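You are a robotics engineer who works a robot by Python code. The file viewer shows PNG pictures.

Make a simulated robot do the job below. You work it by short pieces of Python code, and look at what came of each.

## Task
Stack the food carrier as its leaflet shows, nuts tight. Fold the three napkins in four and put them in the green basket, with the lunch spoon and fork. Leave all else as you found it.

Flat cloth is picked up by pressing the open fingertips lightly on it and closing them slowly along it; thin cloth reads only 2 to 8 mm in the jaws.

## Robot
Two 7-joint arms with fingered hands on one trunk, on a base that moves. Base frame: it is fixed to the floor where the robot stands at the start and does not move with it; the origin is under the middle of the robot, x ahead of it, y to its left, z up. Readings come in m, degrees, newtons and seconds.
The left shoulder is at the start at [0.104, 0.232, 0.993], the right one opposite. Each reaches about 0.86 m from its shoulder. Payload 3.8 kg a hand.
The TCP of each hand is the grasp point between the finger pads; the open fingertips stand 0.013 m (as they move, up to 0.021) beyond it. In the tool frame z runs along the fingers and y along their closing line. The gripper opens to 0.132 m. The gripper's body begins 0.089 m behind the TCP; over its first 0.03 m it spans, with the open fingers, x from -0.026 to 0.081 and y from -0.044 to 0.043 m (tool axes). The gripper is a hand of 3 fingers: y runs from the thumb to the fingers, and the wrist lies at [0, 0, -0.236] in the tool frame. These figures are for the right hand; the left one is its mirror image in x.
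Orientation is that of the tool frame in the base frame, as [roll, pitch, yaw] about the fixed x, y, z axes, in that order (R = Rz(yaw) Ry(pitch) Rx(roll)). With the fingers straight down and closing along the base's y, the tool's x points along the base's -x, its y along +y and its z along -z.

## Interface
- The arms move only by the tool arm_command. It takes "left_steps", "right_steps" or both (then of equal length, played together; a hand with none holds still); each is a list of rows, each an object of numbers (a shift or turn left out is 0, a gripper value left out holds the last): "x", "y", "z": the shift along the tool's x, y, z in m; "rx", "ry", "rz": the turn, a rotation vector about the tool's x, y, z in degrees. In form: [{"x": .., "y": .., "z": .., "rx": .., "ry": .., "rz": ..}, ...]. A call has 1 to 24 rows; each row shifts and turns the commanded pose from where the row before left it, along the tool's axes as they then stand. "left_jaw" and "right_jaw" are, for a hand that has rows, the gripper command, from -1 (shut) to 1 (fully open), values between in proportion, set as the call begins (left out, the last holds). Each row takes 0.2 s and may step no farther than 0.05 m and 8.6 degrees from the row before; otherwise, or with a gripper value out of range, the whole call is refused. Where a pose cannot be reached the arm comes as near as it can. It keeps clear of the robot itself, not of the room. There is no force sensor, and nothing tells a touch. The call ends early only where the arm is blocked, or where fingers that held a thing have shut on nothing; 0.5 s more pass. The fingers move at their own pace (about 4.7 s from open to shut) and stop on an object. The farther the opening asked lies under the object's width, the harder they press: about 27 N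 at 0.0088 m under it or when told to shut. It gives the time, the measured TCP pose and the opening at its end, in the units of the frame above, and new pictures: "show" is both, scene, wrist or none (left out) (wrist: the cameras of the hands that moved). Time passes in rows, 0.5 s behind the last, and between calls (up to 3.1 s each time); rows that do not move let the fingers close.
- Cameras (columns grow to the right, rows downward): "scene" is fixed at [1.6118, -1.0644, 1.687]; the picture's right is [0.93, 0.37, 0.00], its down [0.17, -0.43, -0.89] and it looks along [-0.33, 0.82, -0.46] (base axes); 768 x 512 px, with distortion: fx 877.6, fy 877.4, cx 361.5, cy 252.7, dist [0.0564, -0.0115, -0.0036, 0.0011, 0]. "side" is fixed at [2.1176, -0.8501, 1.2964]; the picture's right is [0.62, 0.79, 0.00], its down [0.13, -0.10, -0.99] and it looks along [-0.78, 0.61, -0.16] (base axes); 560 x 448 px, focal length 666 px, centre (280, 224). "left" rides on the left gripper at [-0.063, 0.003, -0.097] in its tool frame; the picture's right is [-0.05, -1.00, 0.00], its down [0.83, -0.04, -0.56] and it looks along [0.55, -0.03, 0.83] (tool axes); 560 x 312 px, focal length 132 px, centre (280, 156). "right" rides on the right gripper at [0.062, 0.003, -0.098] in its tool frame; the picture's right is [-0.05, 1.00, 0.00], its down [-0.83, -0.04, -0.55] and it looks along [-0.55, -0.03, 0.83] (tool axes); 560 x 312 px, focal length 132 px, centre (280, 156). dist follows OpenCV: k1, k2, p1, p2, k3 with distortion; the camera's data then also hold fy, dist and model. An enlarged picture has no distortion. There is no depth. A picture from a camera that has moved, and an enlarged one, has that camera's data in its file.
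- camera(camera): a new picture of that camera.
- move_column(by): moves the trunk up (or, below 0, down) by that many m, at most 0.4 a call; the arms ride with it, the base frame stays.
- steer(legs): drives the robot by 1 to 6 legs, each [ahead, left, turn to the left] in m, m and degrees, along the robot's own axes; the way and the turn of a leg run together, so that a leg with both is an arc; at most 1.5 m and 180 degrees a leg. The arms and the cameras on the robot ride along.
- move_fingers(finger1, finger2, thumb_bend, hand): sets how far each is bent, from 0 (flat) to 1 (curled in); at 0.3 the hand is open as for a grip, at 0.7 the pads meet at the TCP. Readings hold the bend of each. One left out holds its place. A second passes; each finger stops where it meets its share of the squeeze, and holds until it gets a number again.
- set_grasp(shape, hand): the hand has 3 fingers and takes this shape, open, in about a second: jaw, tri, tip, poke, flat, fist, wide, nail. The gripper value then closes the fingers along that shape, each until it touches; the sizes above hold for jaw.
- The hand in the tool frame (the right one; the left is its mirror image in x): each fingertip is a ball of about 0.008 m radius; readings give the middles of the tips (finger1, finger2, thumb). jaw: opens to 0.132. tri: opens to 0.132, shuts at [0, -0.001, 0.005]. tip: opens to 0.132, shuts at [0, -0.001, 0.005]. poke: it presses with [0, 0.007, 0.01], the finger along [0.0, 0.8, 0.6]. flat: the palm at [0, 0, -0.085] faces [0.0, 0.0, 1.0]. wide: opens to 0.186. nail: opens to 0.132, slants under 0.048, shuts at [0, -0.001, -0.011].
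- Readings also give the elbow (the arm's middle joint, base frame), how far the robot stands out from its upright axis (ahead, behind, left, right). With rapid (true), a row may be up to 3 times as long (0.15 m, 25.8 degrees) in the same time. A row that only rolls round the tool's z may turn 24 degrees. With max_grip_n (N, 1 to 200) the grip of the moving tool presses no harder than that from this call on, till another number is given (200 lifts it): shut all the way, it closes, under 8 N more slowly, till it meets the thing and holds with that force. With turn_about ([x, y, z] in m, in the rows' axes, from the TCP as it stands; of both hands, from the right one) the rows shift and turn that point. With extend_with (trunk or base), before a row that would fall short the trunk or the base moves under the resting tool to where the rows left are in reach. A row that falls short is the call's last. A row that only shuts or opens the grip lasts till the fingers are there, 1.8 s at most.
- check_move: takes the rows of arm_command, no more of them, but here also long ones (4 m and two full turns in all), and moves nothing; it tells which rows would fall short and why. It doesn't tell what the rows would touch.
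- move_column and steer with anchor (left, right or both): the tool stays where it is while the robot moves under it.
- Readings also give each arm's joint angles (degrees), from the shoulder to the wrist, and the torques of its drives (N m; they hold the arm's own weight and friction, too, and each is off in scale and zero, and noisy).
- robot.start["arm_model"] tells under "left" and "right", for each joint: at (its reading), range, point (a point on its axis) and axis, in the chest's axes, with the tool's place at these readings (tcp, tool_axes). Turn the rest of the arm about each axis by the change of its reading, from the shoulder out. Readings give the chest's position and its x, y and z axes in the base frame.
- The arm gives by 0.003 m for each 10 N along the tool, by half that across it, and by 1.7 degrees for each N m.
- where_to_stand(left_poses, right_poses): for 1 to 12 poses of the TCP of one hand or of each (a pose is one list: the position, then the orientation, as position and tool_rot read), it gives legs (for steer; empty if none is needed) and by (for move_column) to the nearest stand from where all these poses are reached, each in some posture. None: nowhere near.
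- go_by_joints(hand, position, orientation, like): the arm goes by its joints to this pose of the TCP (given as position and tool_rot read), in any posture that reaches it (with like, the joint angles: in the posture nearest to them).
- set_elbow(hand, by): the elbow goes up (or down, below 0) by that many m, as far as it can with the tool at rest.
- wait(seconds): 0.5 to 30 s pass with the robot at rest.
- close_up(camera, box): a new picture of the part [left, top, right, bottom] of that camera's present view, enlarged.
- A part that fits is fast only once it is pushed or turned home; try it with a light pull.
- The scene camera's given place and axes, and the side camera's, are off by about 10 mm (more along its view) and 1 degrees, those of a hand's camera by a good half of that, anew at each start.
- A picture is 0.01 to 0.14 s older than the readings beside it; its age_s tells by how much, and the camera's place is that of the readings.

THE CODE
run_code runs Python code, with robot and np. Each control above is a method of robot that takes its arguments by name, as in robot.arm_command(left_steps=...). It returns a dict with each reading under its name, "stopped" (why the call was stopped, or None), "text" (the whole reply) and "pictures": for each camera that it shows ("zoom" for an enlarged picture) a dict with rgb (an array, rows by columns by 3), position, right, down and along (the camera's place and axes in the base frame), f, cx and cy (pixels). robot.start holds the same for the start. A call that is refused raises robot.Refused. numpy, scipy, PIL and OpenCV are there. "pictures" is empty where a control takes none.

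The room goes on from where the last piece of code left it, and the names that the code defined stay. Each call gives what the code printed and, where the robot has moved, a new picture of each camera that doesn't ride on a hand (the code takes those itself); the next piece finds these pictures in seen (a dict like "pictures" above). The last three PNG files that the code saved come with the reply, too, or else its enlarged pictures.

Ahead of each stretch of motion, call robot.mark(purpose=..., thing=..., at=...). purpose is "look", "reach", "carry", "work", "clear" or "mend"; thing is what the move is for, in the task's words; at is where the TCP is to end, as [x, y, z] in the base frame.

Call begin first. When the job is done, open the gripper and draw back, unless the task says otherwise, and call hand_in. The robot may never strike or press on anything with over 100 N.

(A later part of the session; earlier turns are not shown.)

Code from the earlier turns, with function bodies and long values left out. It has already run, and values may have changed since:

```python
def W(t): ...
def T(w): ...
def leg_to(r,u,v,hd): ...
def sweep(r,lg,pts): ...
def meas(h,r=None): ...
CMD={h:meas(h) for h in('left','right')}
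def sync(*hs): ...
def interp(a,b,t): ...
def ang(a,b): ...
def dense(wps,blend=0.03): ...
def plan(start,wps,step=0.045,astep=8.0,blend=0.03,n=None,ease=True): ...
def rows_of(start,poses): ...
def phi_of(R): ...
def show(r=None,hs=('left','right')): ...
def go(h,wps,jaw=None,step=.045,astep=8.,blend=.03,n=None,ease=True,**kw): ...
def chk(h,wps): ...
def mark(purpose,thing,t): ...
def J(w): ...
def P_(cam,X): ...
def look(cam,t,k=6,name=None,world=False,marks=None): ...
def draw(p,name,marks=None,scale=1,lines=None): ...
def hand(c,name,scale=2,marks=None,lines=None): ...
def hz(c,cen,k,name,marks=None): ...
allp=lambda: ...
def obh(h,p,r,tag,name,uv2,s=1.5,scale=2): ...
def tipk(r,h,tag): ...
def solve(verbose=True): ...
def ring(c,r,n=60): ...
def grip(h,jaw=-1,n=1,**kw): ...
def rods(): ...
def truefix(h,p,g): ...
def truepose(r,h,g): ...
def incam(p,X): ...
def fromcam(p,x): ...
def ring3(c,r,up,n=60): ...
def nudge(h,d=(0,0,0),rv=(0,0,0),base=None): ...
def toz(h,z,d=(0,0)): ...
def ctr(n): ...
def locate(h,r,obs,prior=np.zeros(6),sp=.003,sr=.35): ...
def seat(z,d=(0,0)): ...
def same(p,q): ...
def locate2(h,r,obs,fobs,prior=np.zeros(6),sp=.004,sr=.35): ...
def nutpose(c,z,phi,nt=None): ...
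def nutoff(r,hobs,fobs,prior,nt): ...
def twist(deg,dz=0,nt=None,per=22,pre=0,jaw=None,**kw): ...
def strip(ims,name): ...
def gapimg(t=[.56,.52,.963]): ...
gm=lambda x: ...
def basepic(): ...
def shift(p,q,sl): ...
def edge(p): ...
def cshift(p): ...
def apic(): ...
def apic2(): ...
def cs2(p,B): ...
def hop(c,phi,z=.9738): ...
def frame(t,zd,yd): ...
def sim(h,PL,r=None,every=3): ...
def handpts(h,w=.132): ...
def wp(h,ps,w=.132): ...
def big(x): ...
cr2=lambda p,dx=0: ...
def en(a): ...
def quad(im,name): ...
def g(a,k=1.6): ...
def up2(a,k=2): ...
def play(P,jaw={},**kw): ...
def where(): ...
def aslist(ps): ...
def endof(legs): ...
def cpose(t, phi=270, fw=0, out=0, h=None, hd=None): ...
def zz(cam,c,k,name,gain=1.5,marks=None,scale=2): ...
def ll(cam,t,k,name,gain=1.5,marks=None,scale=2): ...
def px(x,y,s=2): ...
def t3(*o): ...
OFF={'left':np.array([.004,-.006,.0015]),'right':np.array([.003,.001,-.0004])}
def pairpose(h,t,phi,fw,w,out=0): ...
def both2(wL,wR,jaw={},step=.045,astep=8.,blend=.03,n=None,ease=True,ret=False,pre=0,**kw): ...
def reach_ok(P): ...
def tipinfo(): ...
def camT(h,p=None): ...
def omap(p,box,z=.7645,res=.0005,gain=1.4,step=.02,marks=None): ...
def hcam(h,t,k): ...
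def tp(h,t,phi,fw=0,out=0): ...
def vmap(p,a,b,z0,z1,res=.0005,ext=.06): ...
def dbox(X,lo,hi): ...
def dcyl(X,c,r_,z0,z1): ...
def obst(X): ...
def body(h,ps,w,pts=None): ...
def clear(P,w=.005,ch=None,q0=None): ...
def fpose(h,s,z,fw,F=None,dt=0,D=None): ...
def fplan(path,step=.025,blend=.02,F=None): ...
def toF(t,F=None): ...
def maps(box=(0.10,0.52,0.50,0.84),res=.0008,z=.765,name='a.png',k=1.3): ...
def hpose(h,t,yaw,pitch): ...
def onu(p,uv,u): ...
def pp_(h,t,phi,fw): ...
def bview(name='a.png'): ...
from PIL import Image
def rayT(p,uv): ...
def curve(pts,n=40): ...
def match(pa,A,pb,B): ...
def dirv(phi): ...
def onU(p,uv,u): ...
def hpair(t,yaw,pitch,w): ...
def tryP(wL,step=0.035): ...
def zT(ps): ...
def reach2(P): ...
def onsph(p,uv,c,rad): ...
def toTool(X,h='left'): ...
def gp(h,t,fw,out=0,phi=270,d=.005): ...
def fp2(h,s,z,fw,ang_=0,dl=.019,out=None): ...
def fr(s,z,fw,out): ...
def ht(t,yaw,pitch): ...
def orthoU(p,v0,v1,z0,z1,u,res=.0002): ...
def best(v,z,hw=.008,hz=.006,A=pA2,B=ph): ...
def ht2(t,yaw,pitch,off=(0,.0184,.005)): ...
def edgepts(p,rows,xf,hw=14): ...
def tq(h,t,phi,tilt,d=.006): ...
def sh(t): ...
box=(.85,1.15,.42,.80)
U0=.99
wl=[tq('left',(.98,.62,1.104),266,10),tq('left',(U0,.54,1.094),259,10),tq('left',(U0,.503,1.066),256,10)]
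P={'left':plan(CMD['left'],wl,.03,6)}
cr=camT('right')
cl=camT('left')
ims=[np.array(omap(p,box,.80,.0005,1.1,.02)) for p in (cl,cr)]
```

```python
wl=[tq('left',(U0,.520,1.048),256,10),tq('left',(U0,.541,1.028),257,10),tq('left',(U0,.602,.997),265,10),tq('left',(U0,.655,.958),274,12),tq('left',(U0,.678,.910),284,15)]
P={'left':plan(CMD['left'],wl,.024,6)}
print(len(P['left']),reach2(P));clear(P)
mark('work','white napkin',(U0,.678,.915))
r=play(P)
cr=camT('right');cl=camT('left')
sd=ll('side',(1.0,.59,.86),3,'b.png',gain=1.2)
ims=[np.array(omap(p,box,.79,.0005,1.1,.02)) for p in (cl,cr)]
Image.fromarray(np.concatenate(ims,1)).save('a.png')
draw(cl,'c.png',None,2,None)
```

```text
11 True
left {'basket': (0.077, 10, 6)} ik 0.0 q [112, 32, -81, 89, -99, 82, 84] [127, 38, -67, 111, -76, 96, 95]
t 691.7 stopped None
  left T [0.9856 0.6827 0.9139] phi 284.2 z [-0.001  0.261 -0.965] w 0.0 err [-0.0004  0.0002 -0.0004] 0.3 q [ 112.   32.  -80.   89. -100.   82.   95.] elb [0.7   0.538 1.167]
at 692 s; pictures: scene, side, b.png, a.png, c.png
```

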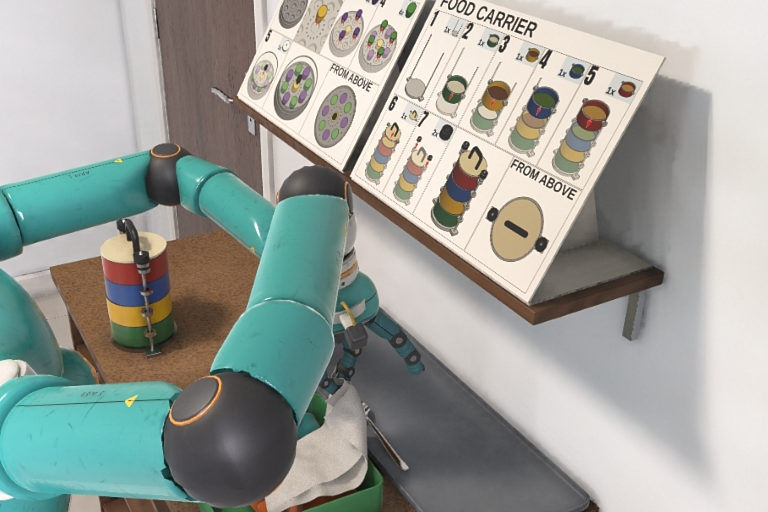

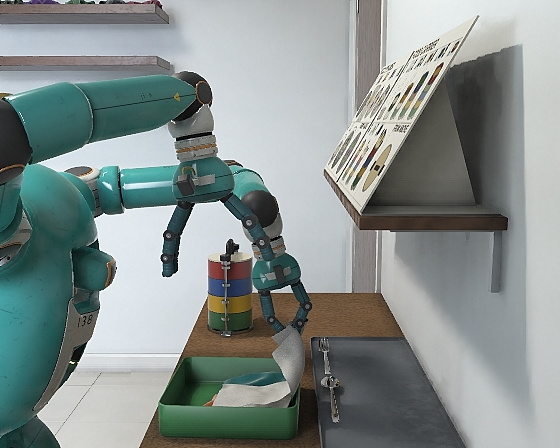

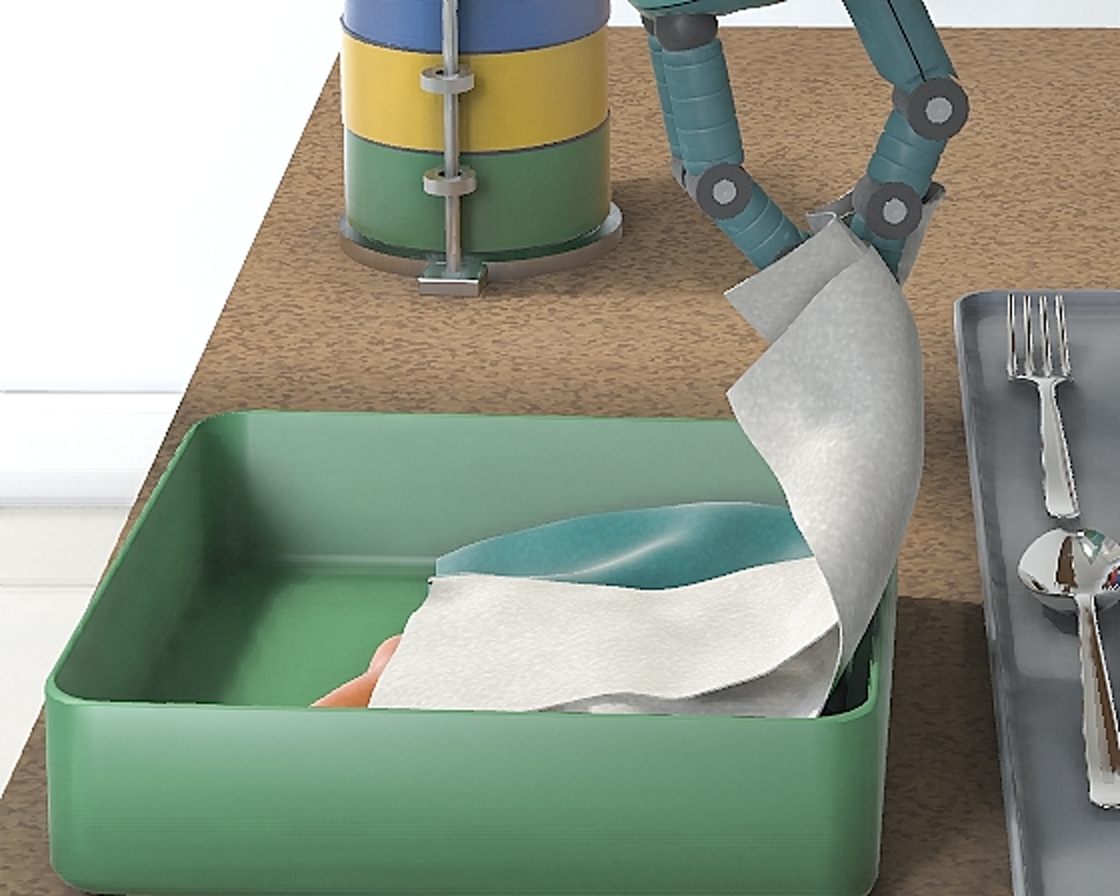

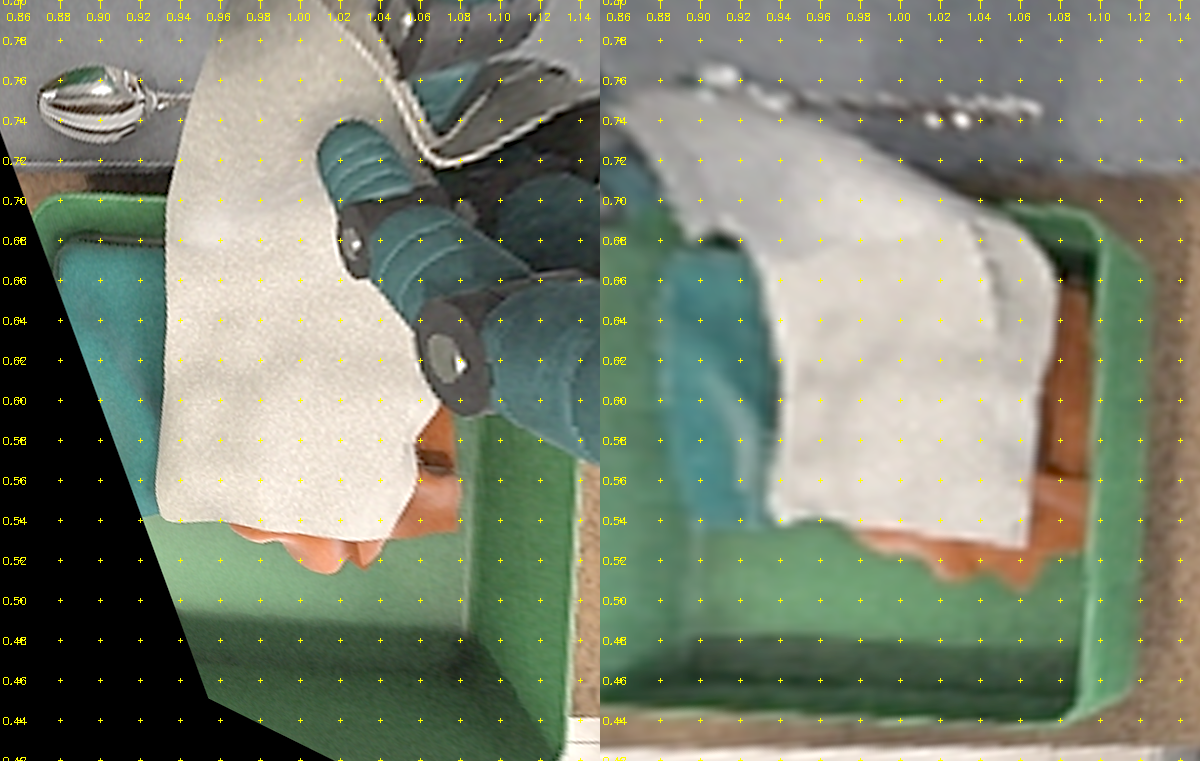

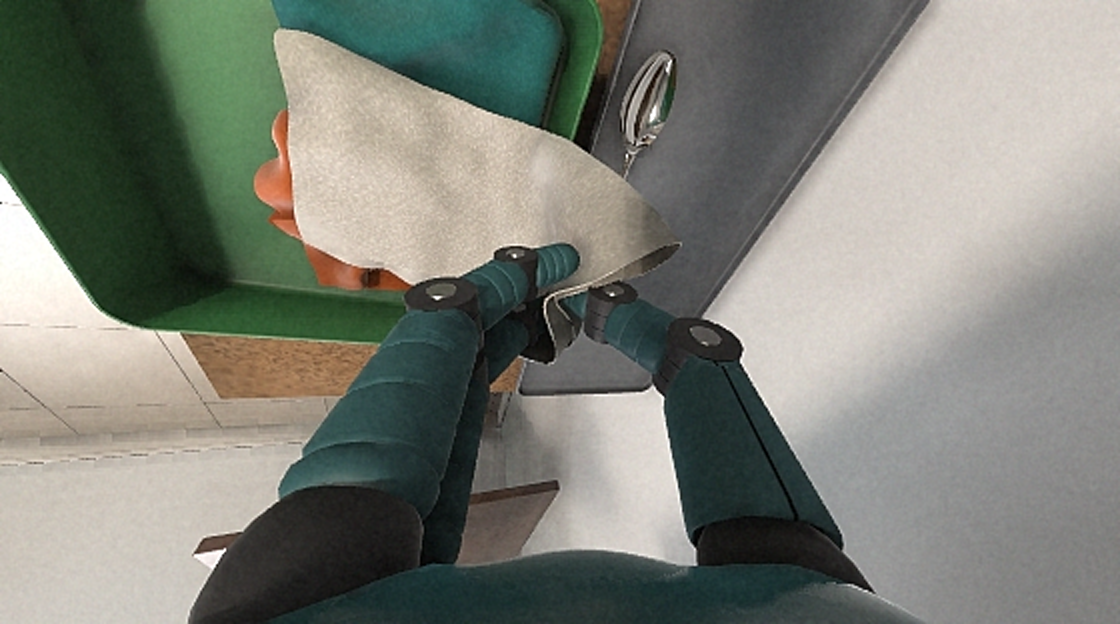

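```python
sc=ll('scene',(1.0,.63,.86),5,'a.png',gain=1.1)
zr=ll('right',(1.0,.63,.86),5,'c.png',gain=1.2);zr=dict(zr);zr['position']=zr['position']+W(OFF['right'])
```

```text
at 692 s; pictures: a.png, c.png
```

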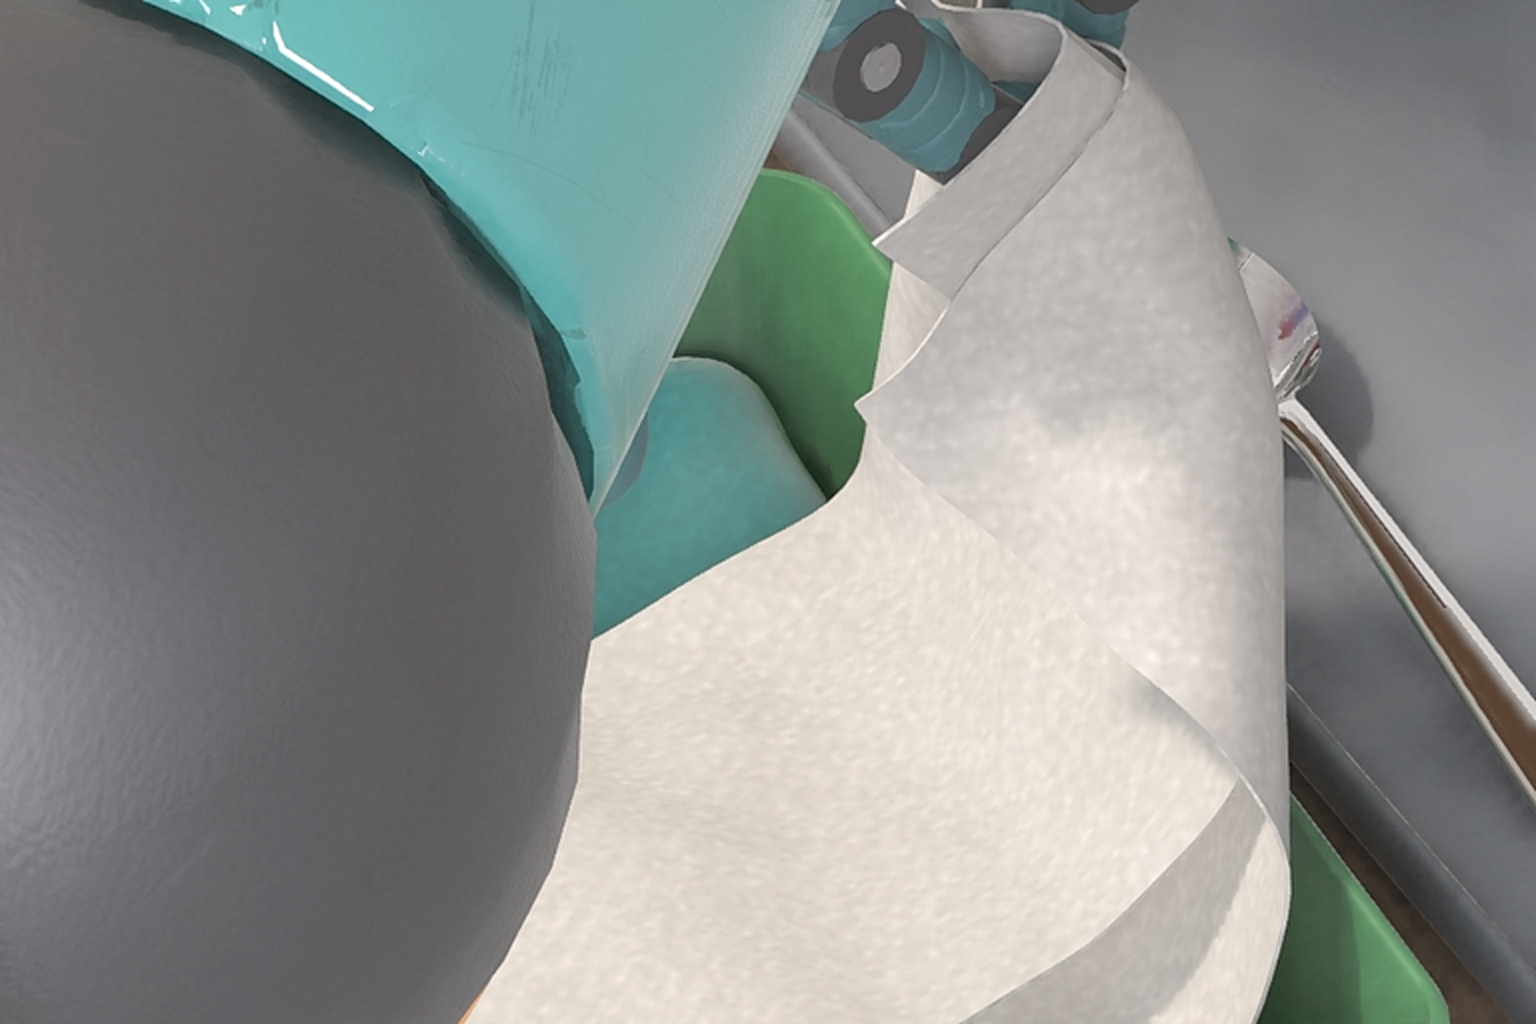

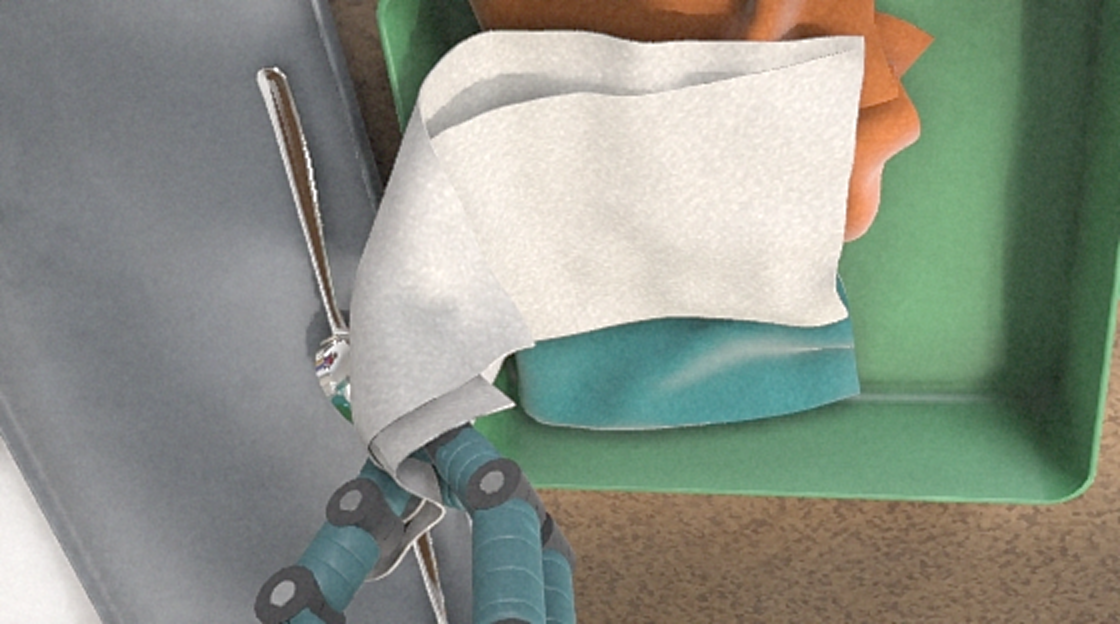

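```python
print('A',end=' ');A_=t3((sc,px(874,243)),(sd,px(725,293)),(zr,px(514,405)))
print('B',end=' ');B_=t3((sc,px(856,404)),(sd,px(727,393)),(zr,px(535,345)))
print('F',end=' ');F_=t3((sd,px(943,187)),(zr,px(368,580)))
print('lower left',end=' ');t3((sd,px(430,578)),(zr,px(847,318)))
print('lower right',end=' ');t3((cl,px(303,242)),(zr,px(862,50)))
print('top near',end=' ');t3((sd,px(808,214)),(zr,px(443,508)))
tipinfo()
```

```text
A [1.0134 0.6397 0.914 ] [0.0015, 0.0016, 0.0031]
B [1.0064 0.6398 0.88  ] [0.0017, 0.0018, 0.0035]
F [0.9345 0.7055 0.9203] [0.0051, 0.0051]
lower left [0.9363 0.5397 0.791 ] [0.0027, 0.0027]
lower right [1.0498 0.5261 0.779 ] [0.0003, 0.0003]
top near [0.9831 0.6643 0.9285] [0.0023, 0.0023]
left [[0.9786, 0.6739, 0.9083], [1.0009, 0.6791, 0.9095], [0.9882, 0.6829, 0.9131]] [17.99, 4.65, 7.06, -0.27, -0.21, 0.04, 0.19] [0.72, 0.72, 0.7]
right [[1.2308, 0.4934, 1.0826], [1.2072, 0.4975, 1.0825], [1.2387, 0.6404, 1.109]] [11.51, -1.08, 5.66, -3.84, -0.12, 0.07, -0.03] [0.3, 0.3, 0.3]
at 692 s; pictures: none, as the robot has not moved
```

```python
wl=[tq('left',(.992,.632,.893),300,21),tq('left',(.995,.592,.866),313,28),tq('left',(.996,.570,.846),320,33)]
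rest=[tq('left',(.996,.560,.832),320,35),tq('left',(.996,.560,.816),320,36),tq('left',(.996,.535,.835),320,30)]
P={'left':plan(CMD['left'],wl+rest,.022,6)}
print(len(P['left']),reach2(P));clear(P,.04)
P={'left':plan(CMD['left'],wl,.022,6)}
```

```text
11 True
left {'basket': (0.028, 10, 9)} ik 0.0 q [102, 25, -91, 91, -136, 82, 100] [112, 34, -80, 122, -101, 96, 170]
at 692 s; pictures: scene, side
```

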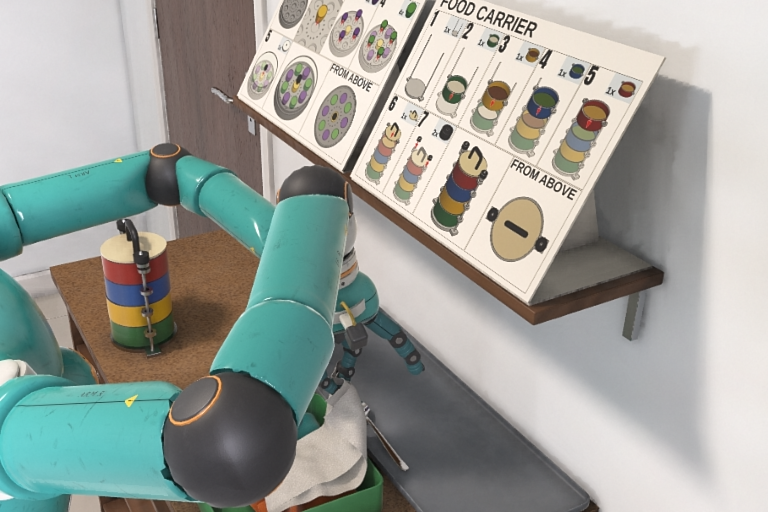

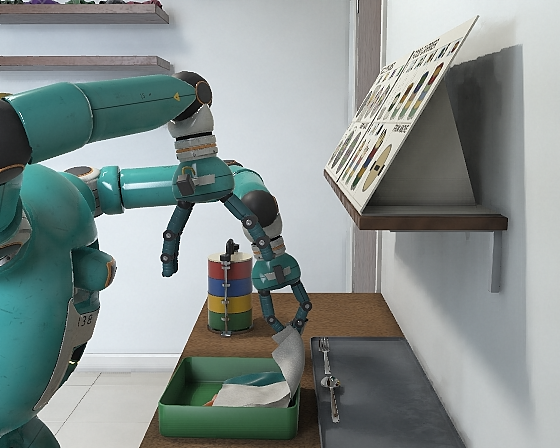

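```python
wl=[tq('left',(.992,.632,.893),299,21),tq('left',(.995,.592,.866),311,27),tq('left',(.996,.570,.846),316,32)]
P={'left':plan(CMD['left'],wl,.022,6)}
print(len(P['left']),reach2(P))
mark('work','white napkin',(.996,.558,.82))
r=play(P)
def look3(c=(1.0,.59,.82)):
    global cl,sd,zr
    cl=camT('left');draw(cl,'a.png',None,2,None)
    sd=ll('side',c,3.6,'b.png',gain=1.1)
    zr=dict(ll('right',c,5.5,'c.png',gain=1.1));zr['position']=zr['position']+W(OFF['right'])
look3()
```

```text
8 True
t 693.9 stopped None
  left T [0.9913 0.5727 0.8494] phi 320.5 z [-0.002  0.529 -0.848] w 0.0 err [-0.0007 -0.0001 -0.0002] 0.3 q [ 106.   27.  -89.  118. -128.   91.  163.] elb [0.717 0.539 1.123]
at 694 s; pictures: scene, side, a.png, b.png, c.png
```

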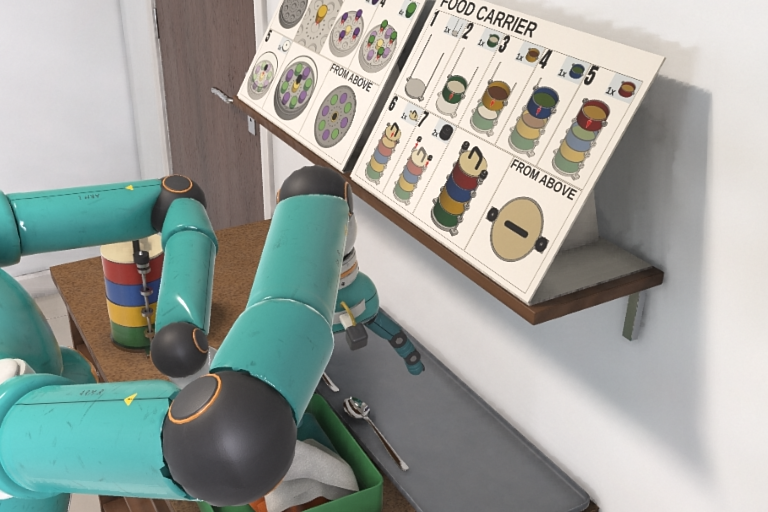

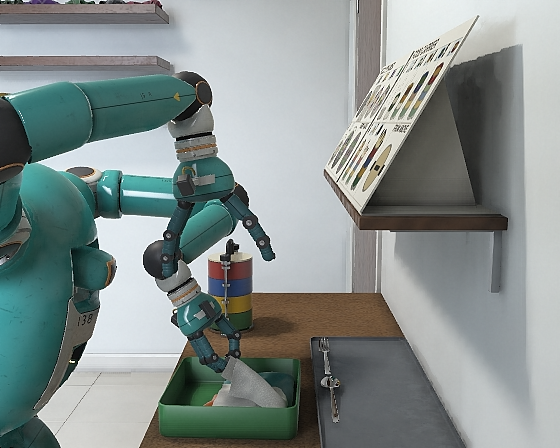

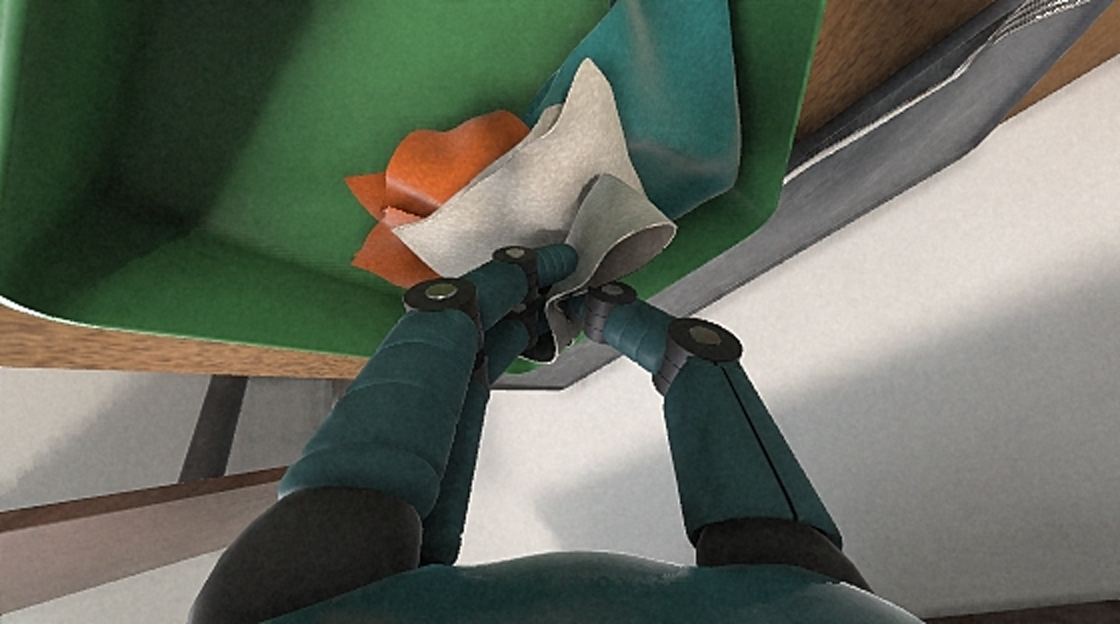

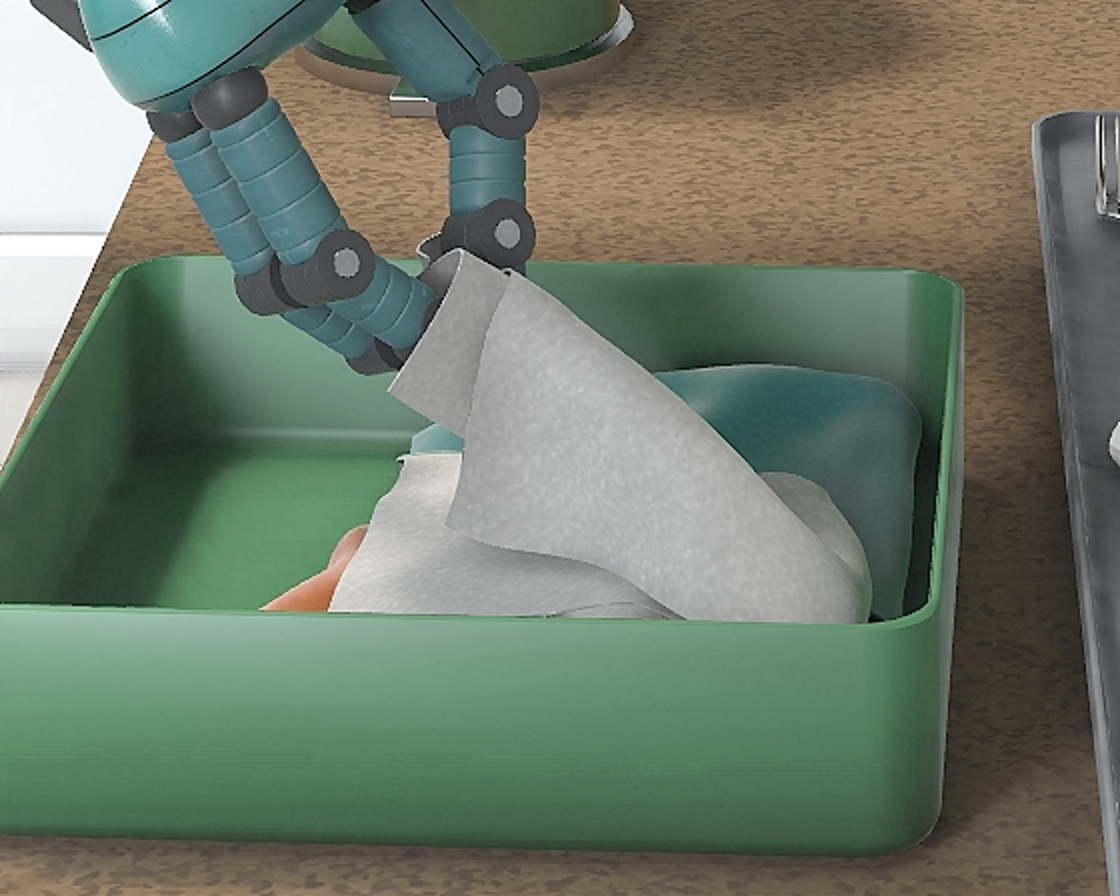

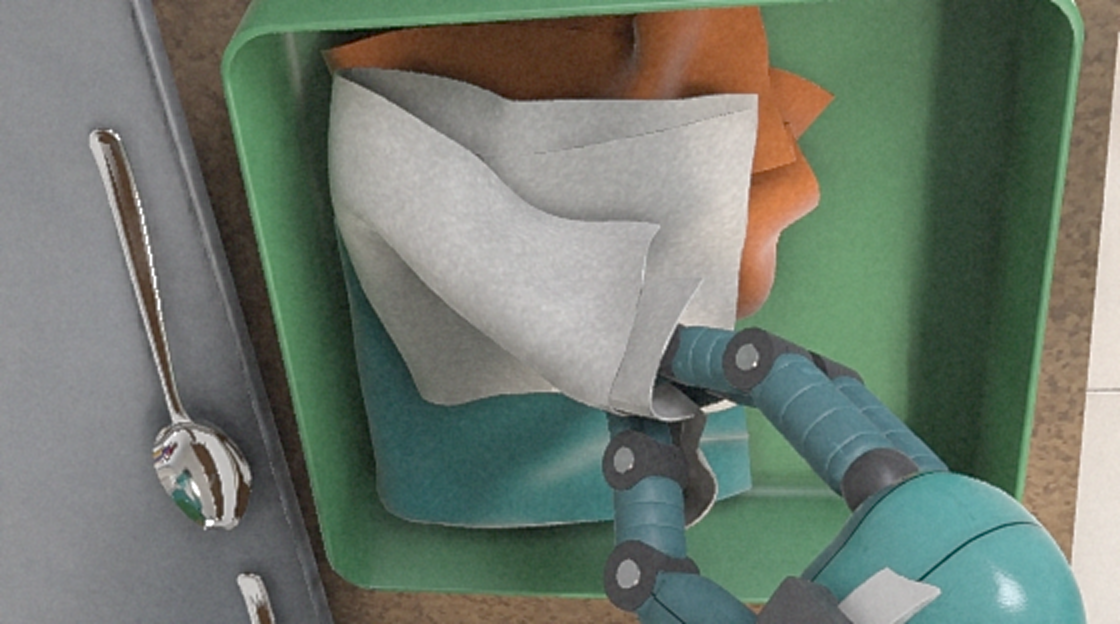

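```python
print('A',end=' ');A_=t3((sd,px(389,391)),(zr,px(698,279)))
print('B',end=' ');B_=t3((sd,px(445,524)),(zr,px(657,226)))
print('apexA',end=' ');t3((sd,px(461,250)),(zr,px(652,412)))
print('apexB',end=' ');t3((sd,px(510,271)),(zr,px(609,405)))
print('F',end=' ');t3((cl,px(676,228)),(zr,px(690,525)))
print('fold left',end=' ');t3((cl,px(607,174)),(zr,px(428,400)))
print('ll',end=' ');t3((cl,px(588,58)),(sd,px(398,459)))
print('lr',end=' ');t3((cl,px(392,229)),(zr,px(753,110)))
tipinfo()
ims=[np.array(omap(p,(.90,1.11,.48,.70),.80,.0003,1.1,.02)) for p in (cl,zr)]
Image.fromarray(np.concatenate(ims,1)).save('a.png')
```

```text
A [1.0352 0.5481 0.849 ] [0.0016, 0.0016]
B [1.0283 0.5606 0.811 ] [0.002, 0.002]
apexA [1.0088 0.5636 0.876 ] [0.0021, 0.0021]
apexB [1.0061 0.576  0.8695] [0.002, 0.002]
F [0.9459 0.5552 0.8607] [0.0022, 0.0022]
fold left [0.935 0.641 0.757] [0.0206, 0.0206]
ll [0.9313 0.5399 0.7881] [0.0007, 0.0007]
lr [1.0489 0.5267 0.7777] [0.0002, 0.0002]
left [[0.9884, 0.5618, 0.8406], [1.0044, 0.5758, 0.8491], [0.9912, 0.572, 0.8497]] [15.12, 2.95, 6.87, 0.47, -0.25, 0.45, 0.15] [0.72, 0.72, 0.7]
right [[1.2308, 0.4933, 1.0826], [1.2073, 0.4974, 1.0825], [1.2387, 0.6404, 1.109]] [10.94, -1.82, 5.64, -3.35, -0.09, 0.12, -0.05] [0.3, 0.3, 0.3]
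at 694 s; pictures: a.png
```

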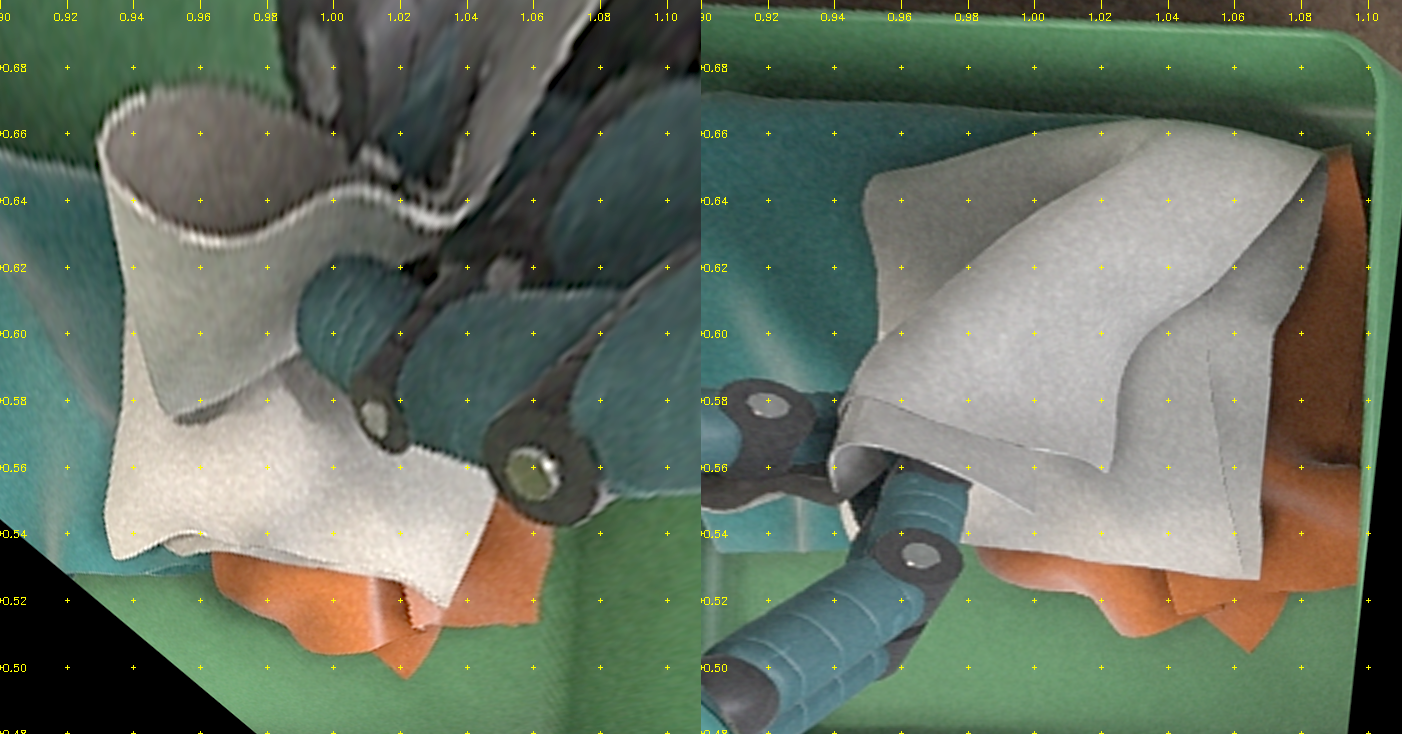

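```python
wl=[tq('left',(1.016,.563,.836),316,33),tq('left',(1.014,.559,.826),316,33),tq('left',(.995,.553,.815),316,34)]
P={'left':plan(CMD['left'],wl,.014,6,.008)}
print(len(P['left']),reach2(P));clear(P)
r=play(P);look3();tipinfo()
```

```text
5 True
left {'basket': (0.03, 4, 10)} ik 0.0001 q [103, 23, -94, 116, -134, 91, 164] [106, 26, -89, 119, -129, 92, 168]
t 695.4 stopped None
  left T [0.9909 0.5555 0.8187] phi 321.1 z [ 0.005  0.559 -0.829] w 0.0 err [-0.0001 -0.0001  0.0002] 0.3 q [ 103.   24.  -93.  120. -135.   93.  168.] elb [0.725 0.536 1.097]
left [[0.988, 0.5449, 0.8097], [1.004, 0.5586, 0.8188], [0.9908, 0.5548, 0.8192]] [14.3, 2.72, 6.35, 0.58, -0.23, 0.46, 0.13] [0.72, 0.72, 0.7]
right [[1.231, 0.4933, 1.0826], [1.2074, 0.4974, 1.0825], [1.2389, 0.6403, 1.109]] [11.22, -1.11, 5.3, -3.82, -0.14, 0.12, -0.08] [0.3, 0.3, 0.3]
at 695 s; pictures: scene, side, a.png, b.png, c.png
```

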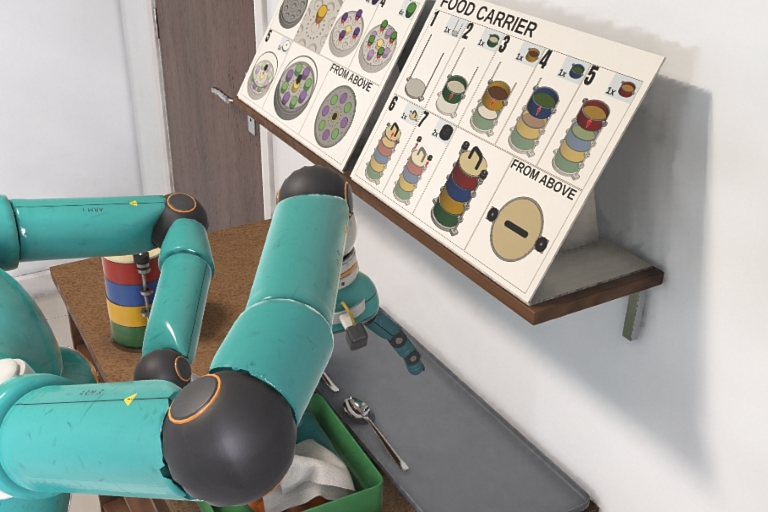

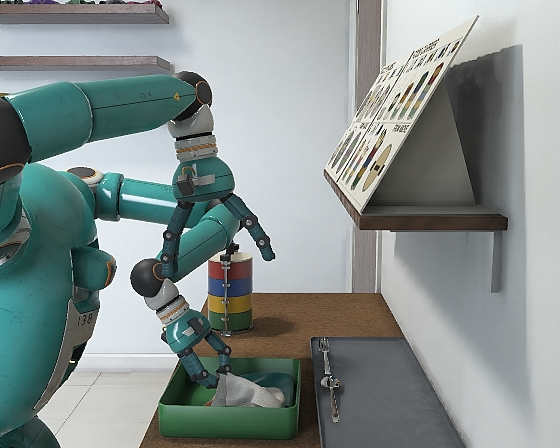

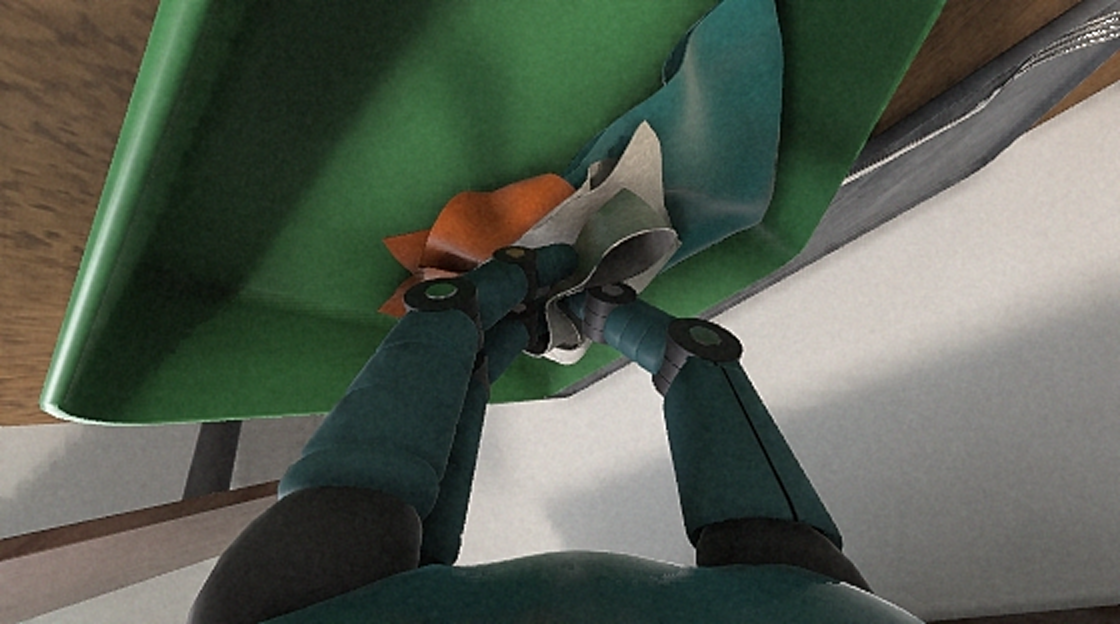

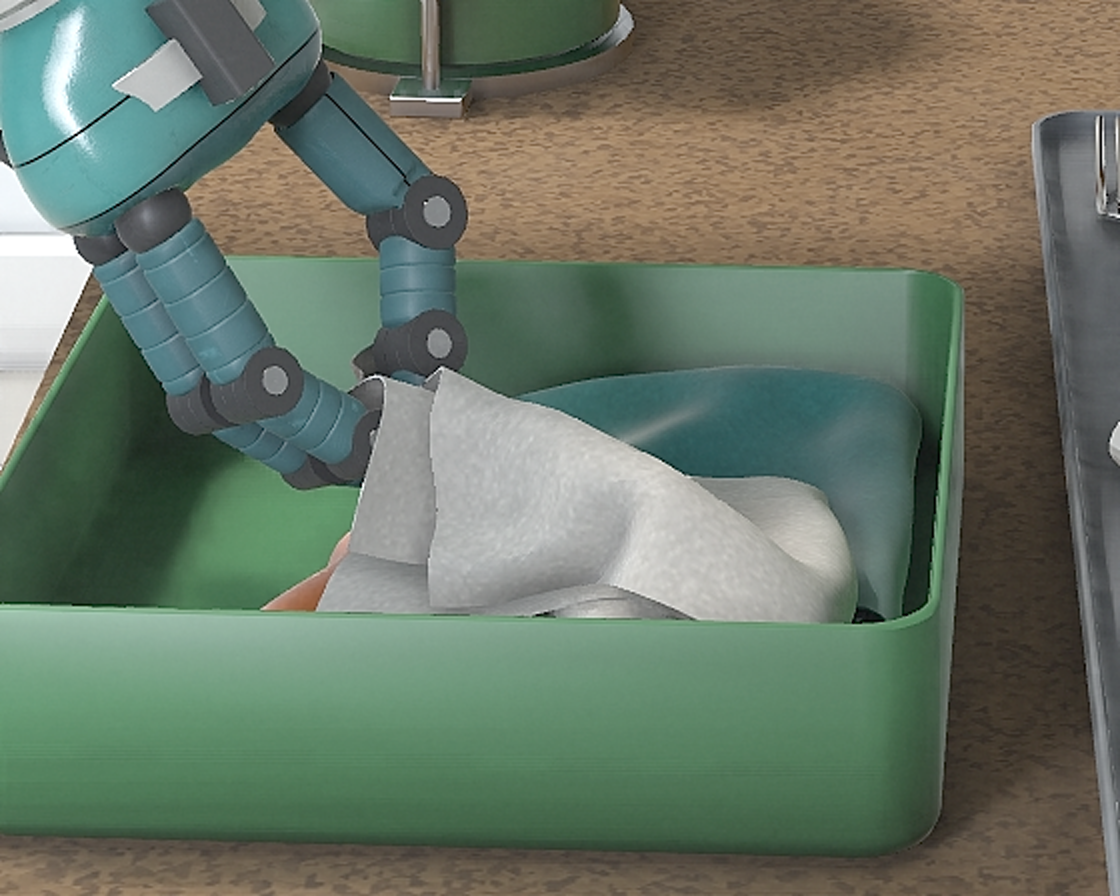

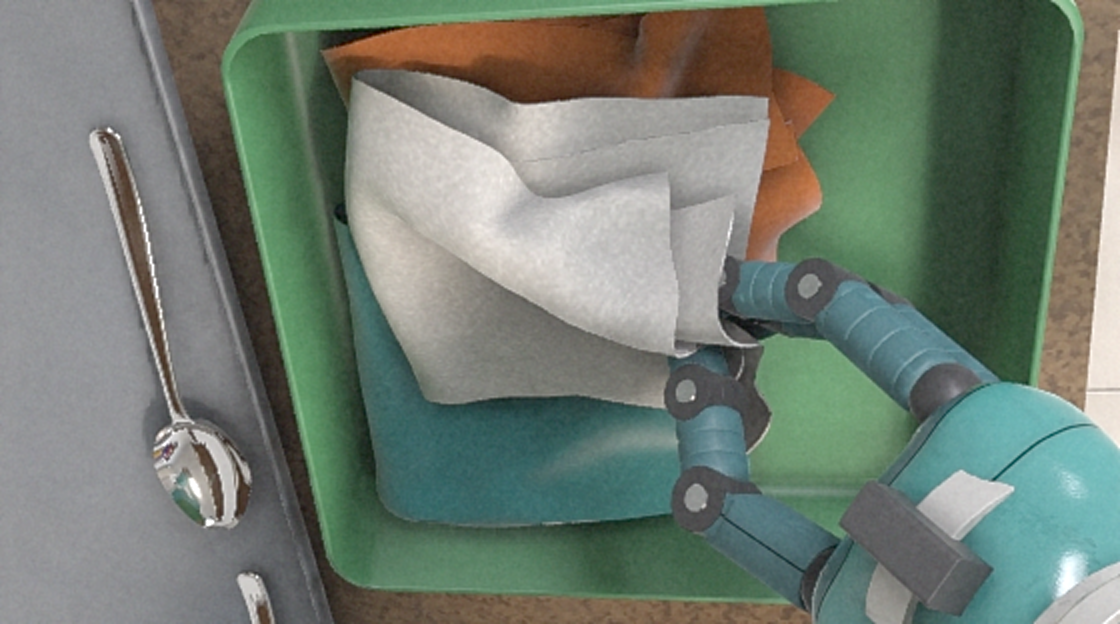

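```python
wl=[tq('left',(1.014,.562,.824),315,33)]
P={'left':plan(CMD['left'],wl,n=9,ease=False)}
print(len(P['left']),reach2(P));clear(P,.05)
X=handpts('left',.05);print((T(wl[0][0]+np.array(X)@wl[0][1].T)+OFF['left']).round(3))
```

```text
9 True
left {'basket': (0.026, 0, 10)} ik 0.0 q [103, 22, -93, 115, -134, 92, 164] [104, 24, -91, 119, -131, 93, 167]
[[1.046 0.549 0.817]
 [1.053 0.532 0.829]
 [1.058 0.511 0.853]
 [1.044 0.5   0.897]
 [1.029 0.535 0.808]
 [1.037 0.517 0.82 ]
 [1.041 0.497 0.843]
 [1.027 0.485 0.887]
 [0.991 0.58  0.838]
 [0.983 0.575 0.86 ]
 [0.978 0.564 0.887]
 [0.993 0.528 0.915]
 [0.965 0.464 0.884]
 [1.014 0.504 0.913]
 [1.014 0.43  1.027]]
at 695 s; pictures: scene, side
```

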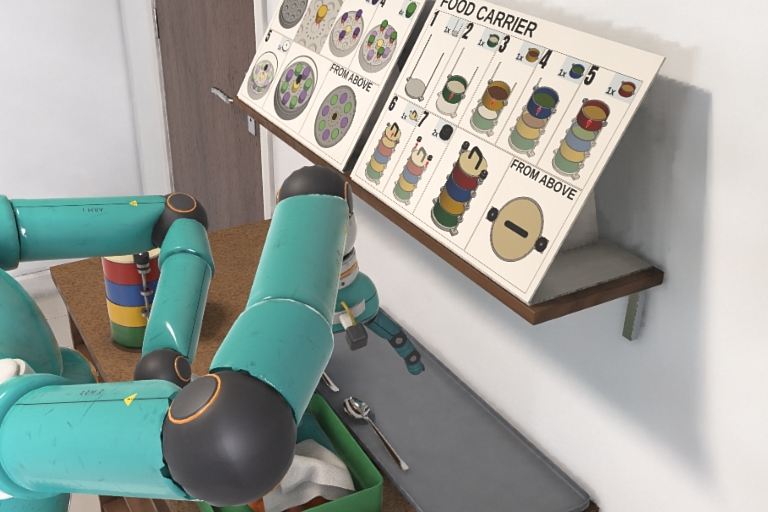

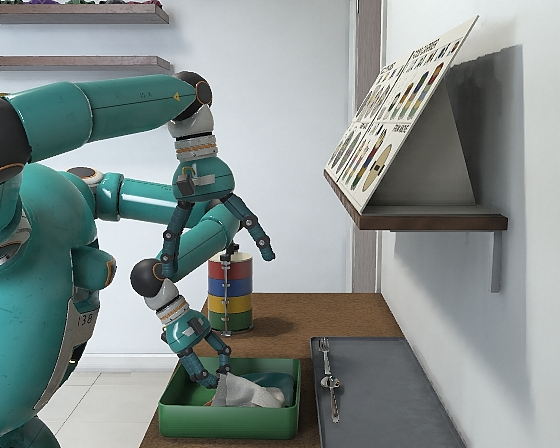

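```python
P={'left':[CMD['left']]*2+plan(CMD['left'],wl,n=7,ease=False)}
mark('clear','white napkin',(1.014,.56,.829))
r=play(P,{'left':J(.05)});look3();tipinfo()
```

```text
t 698.3 stopped None
  left T [1.0099 0.5648 0.8278] phi 320.2 z [ 0.002  0.546 -0.838] w 0.0508 err [-0.0001  0.0001  0.0003] 0.3 q [ 105.   22.  -92.  115. -131.   91.  165.] elb [0.74  0.537 1.106]
left [[1.0288, 0.5351, 0.8081], [1.0462, 0.5491, 0.8167], [0.99, 0.5817, 0.8395]] [14.58, 3.42, 6.79, 0.52, -0.39, 0.33, 0.06] [0.55, 0.55, 0.54]
right [[1.2308, 0.4933, 1.0826], [1.2073, 0.4974, 1.0825], [1.2387, 0.6404, 1.109]] [10.87, -1.44, 5.63, -3.47, -0.1, 0.12, -0.04] [0.3, 0.3, 0.3]
at 698 s; pictures: scene, side, a.png, b.png, c.png
```

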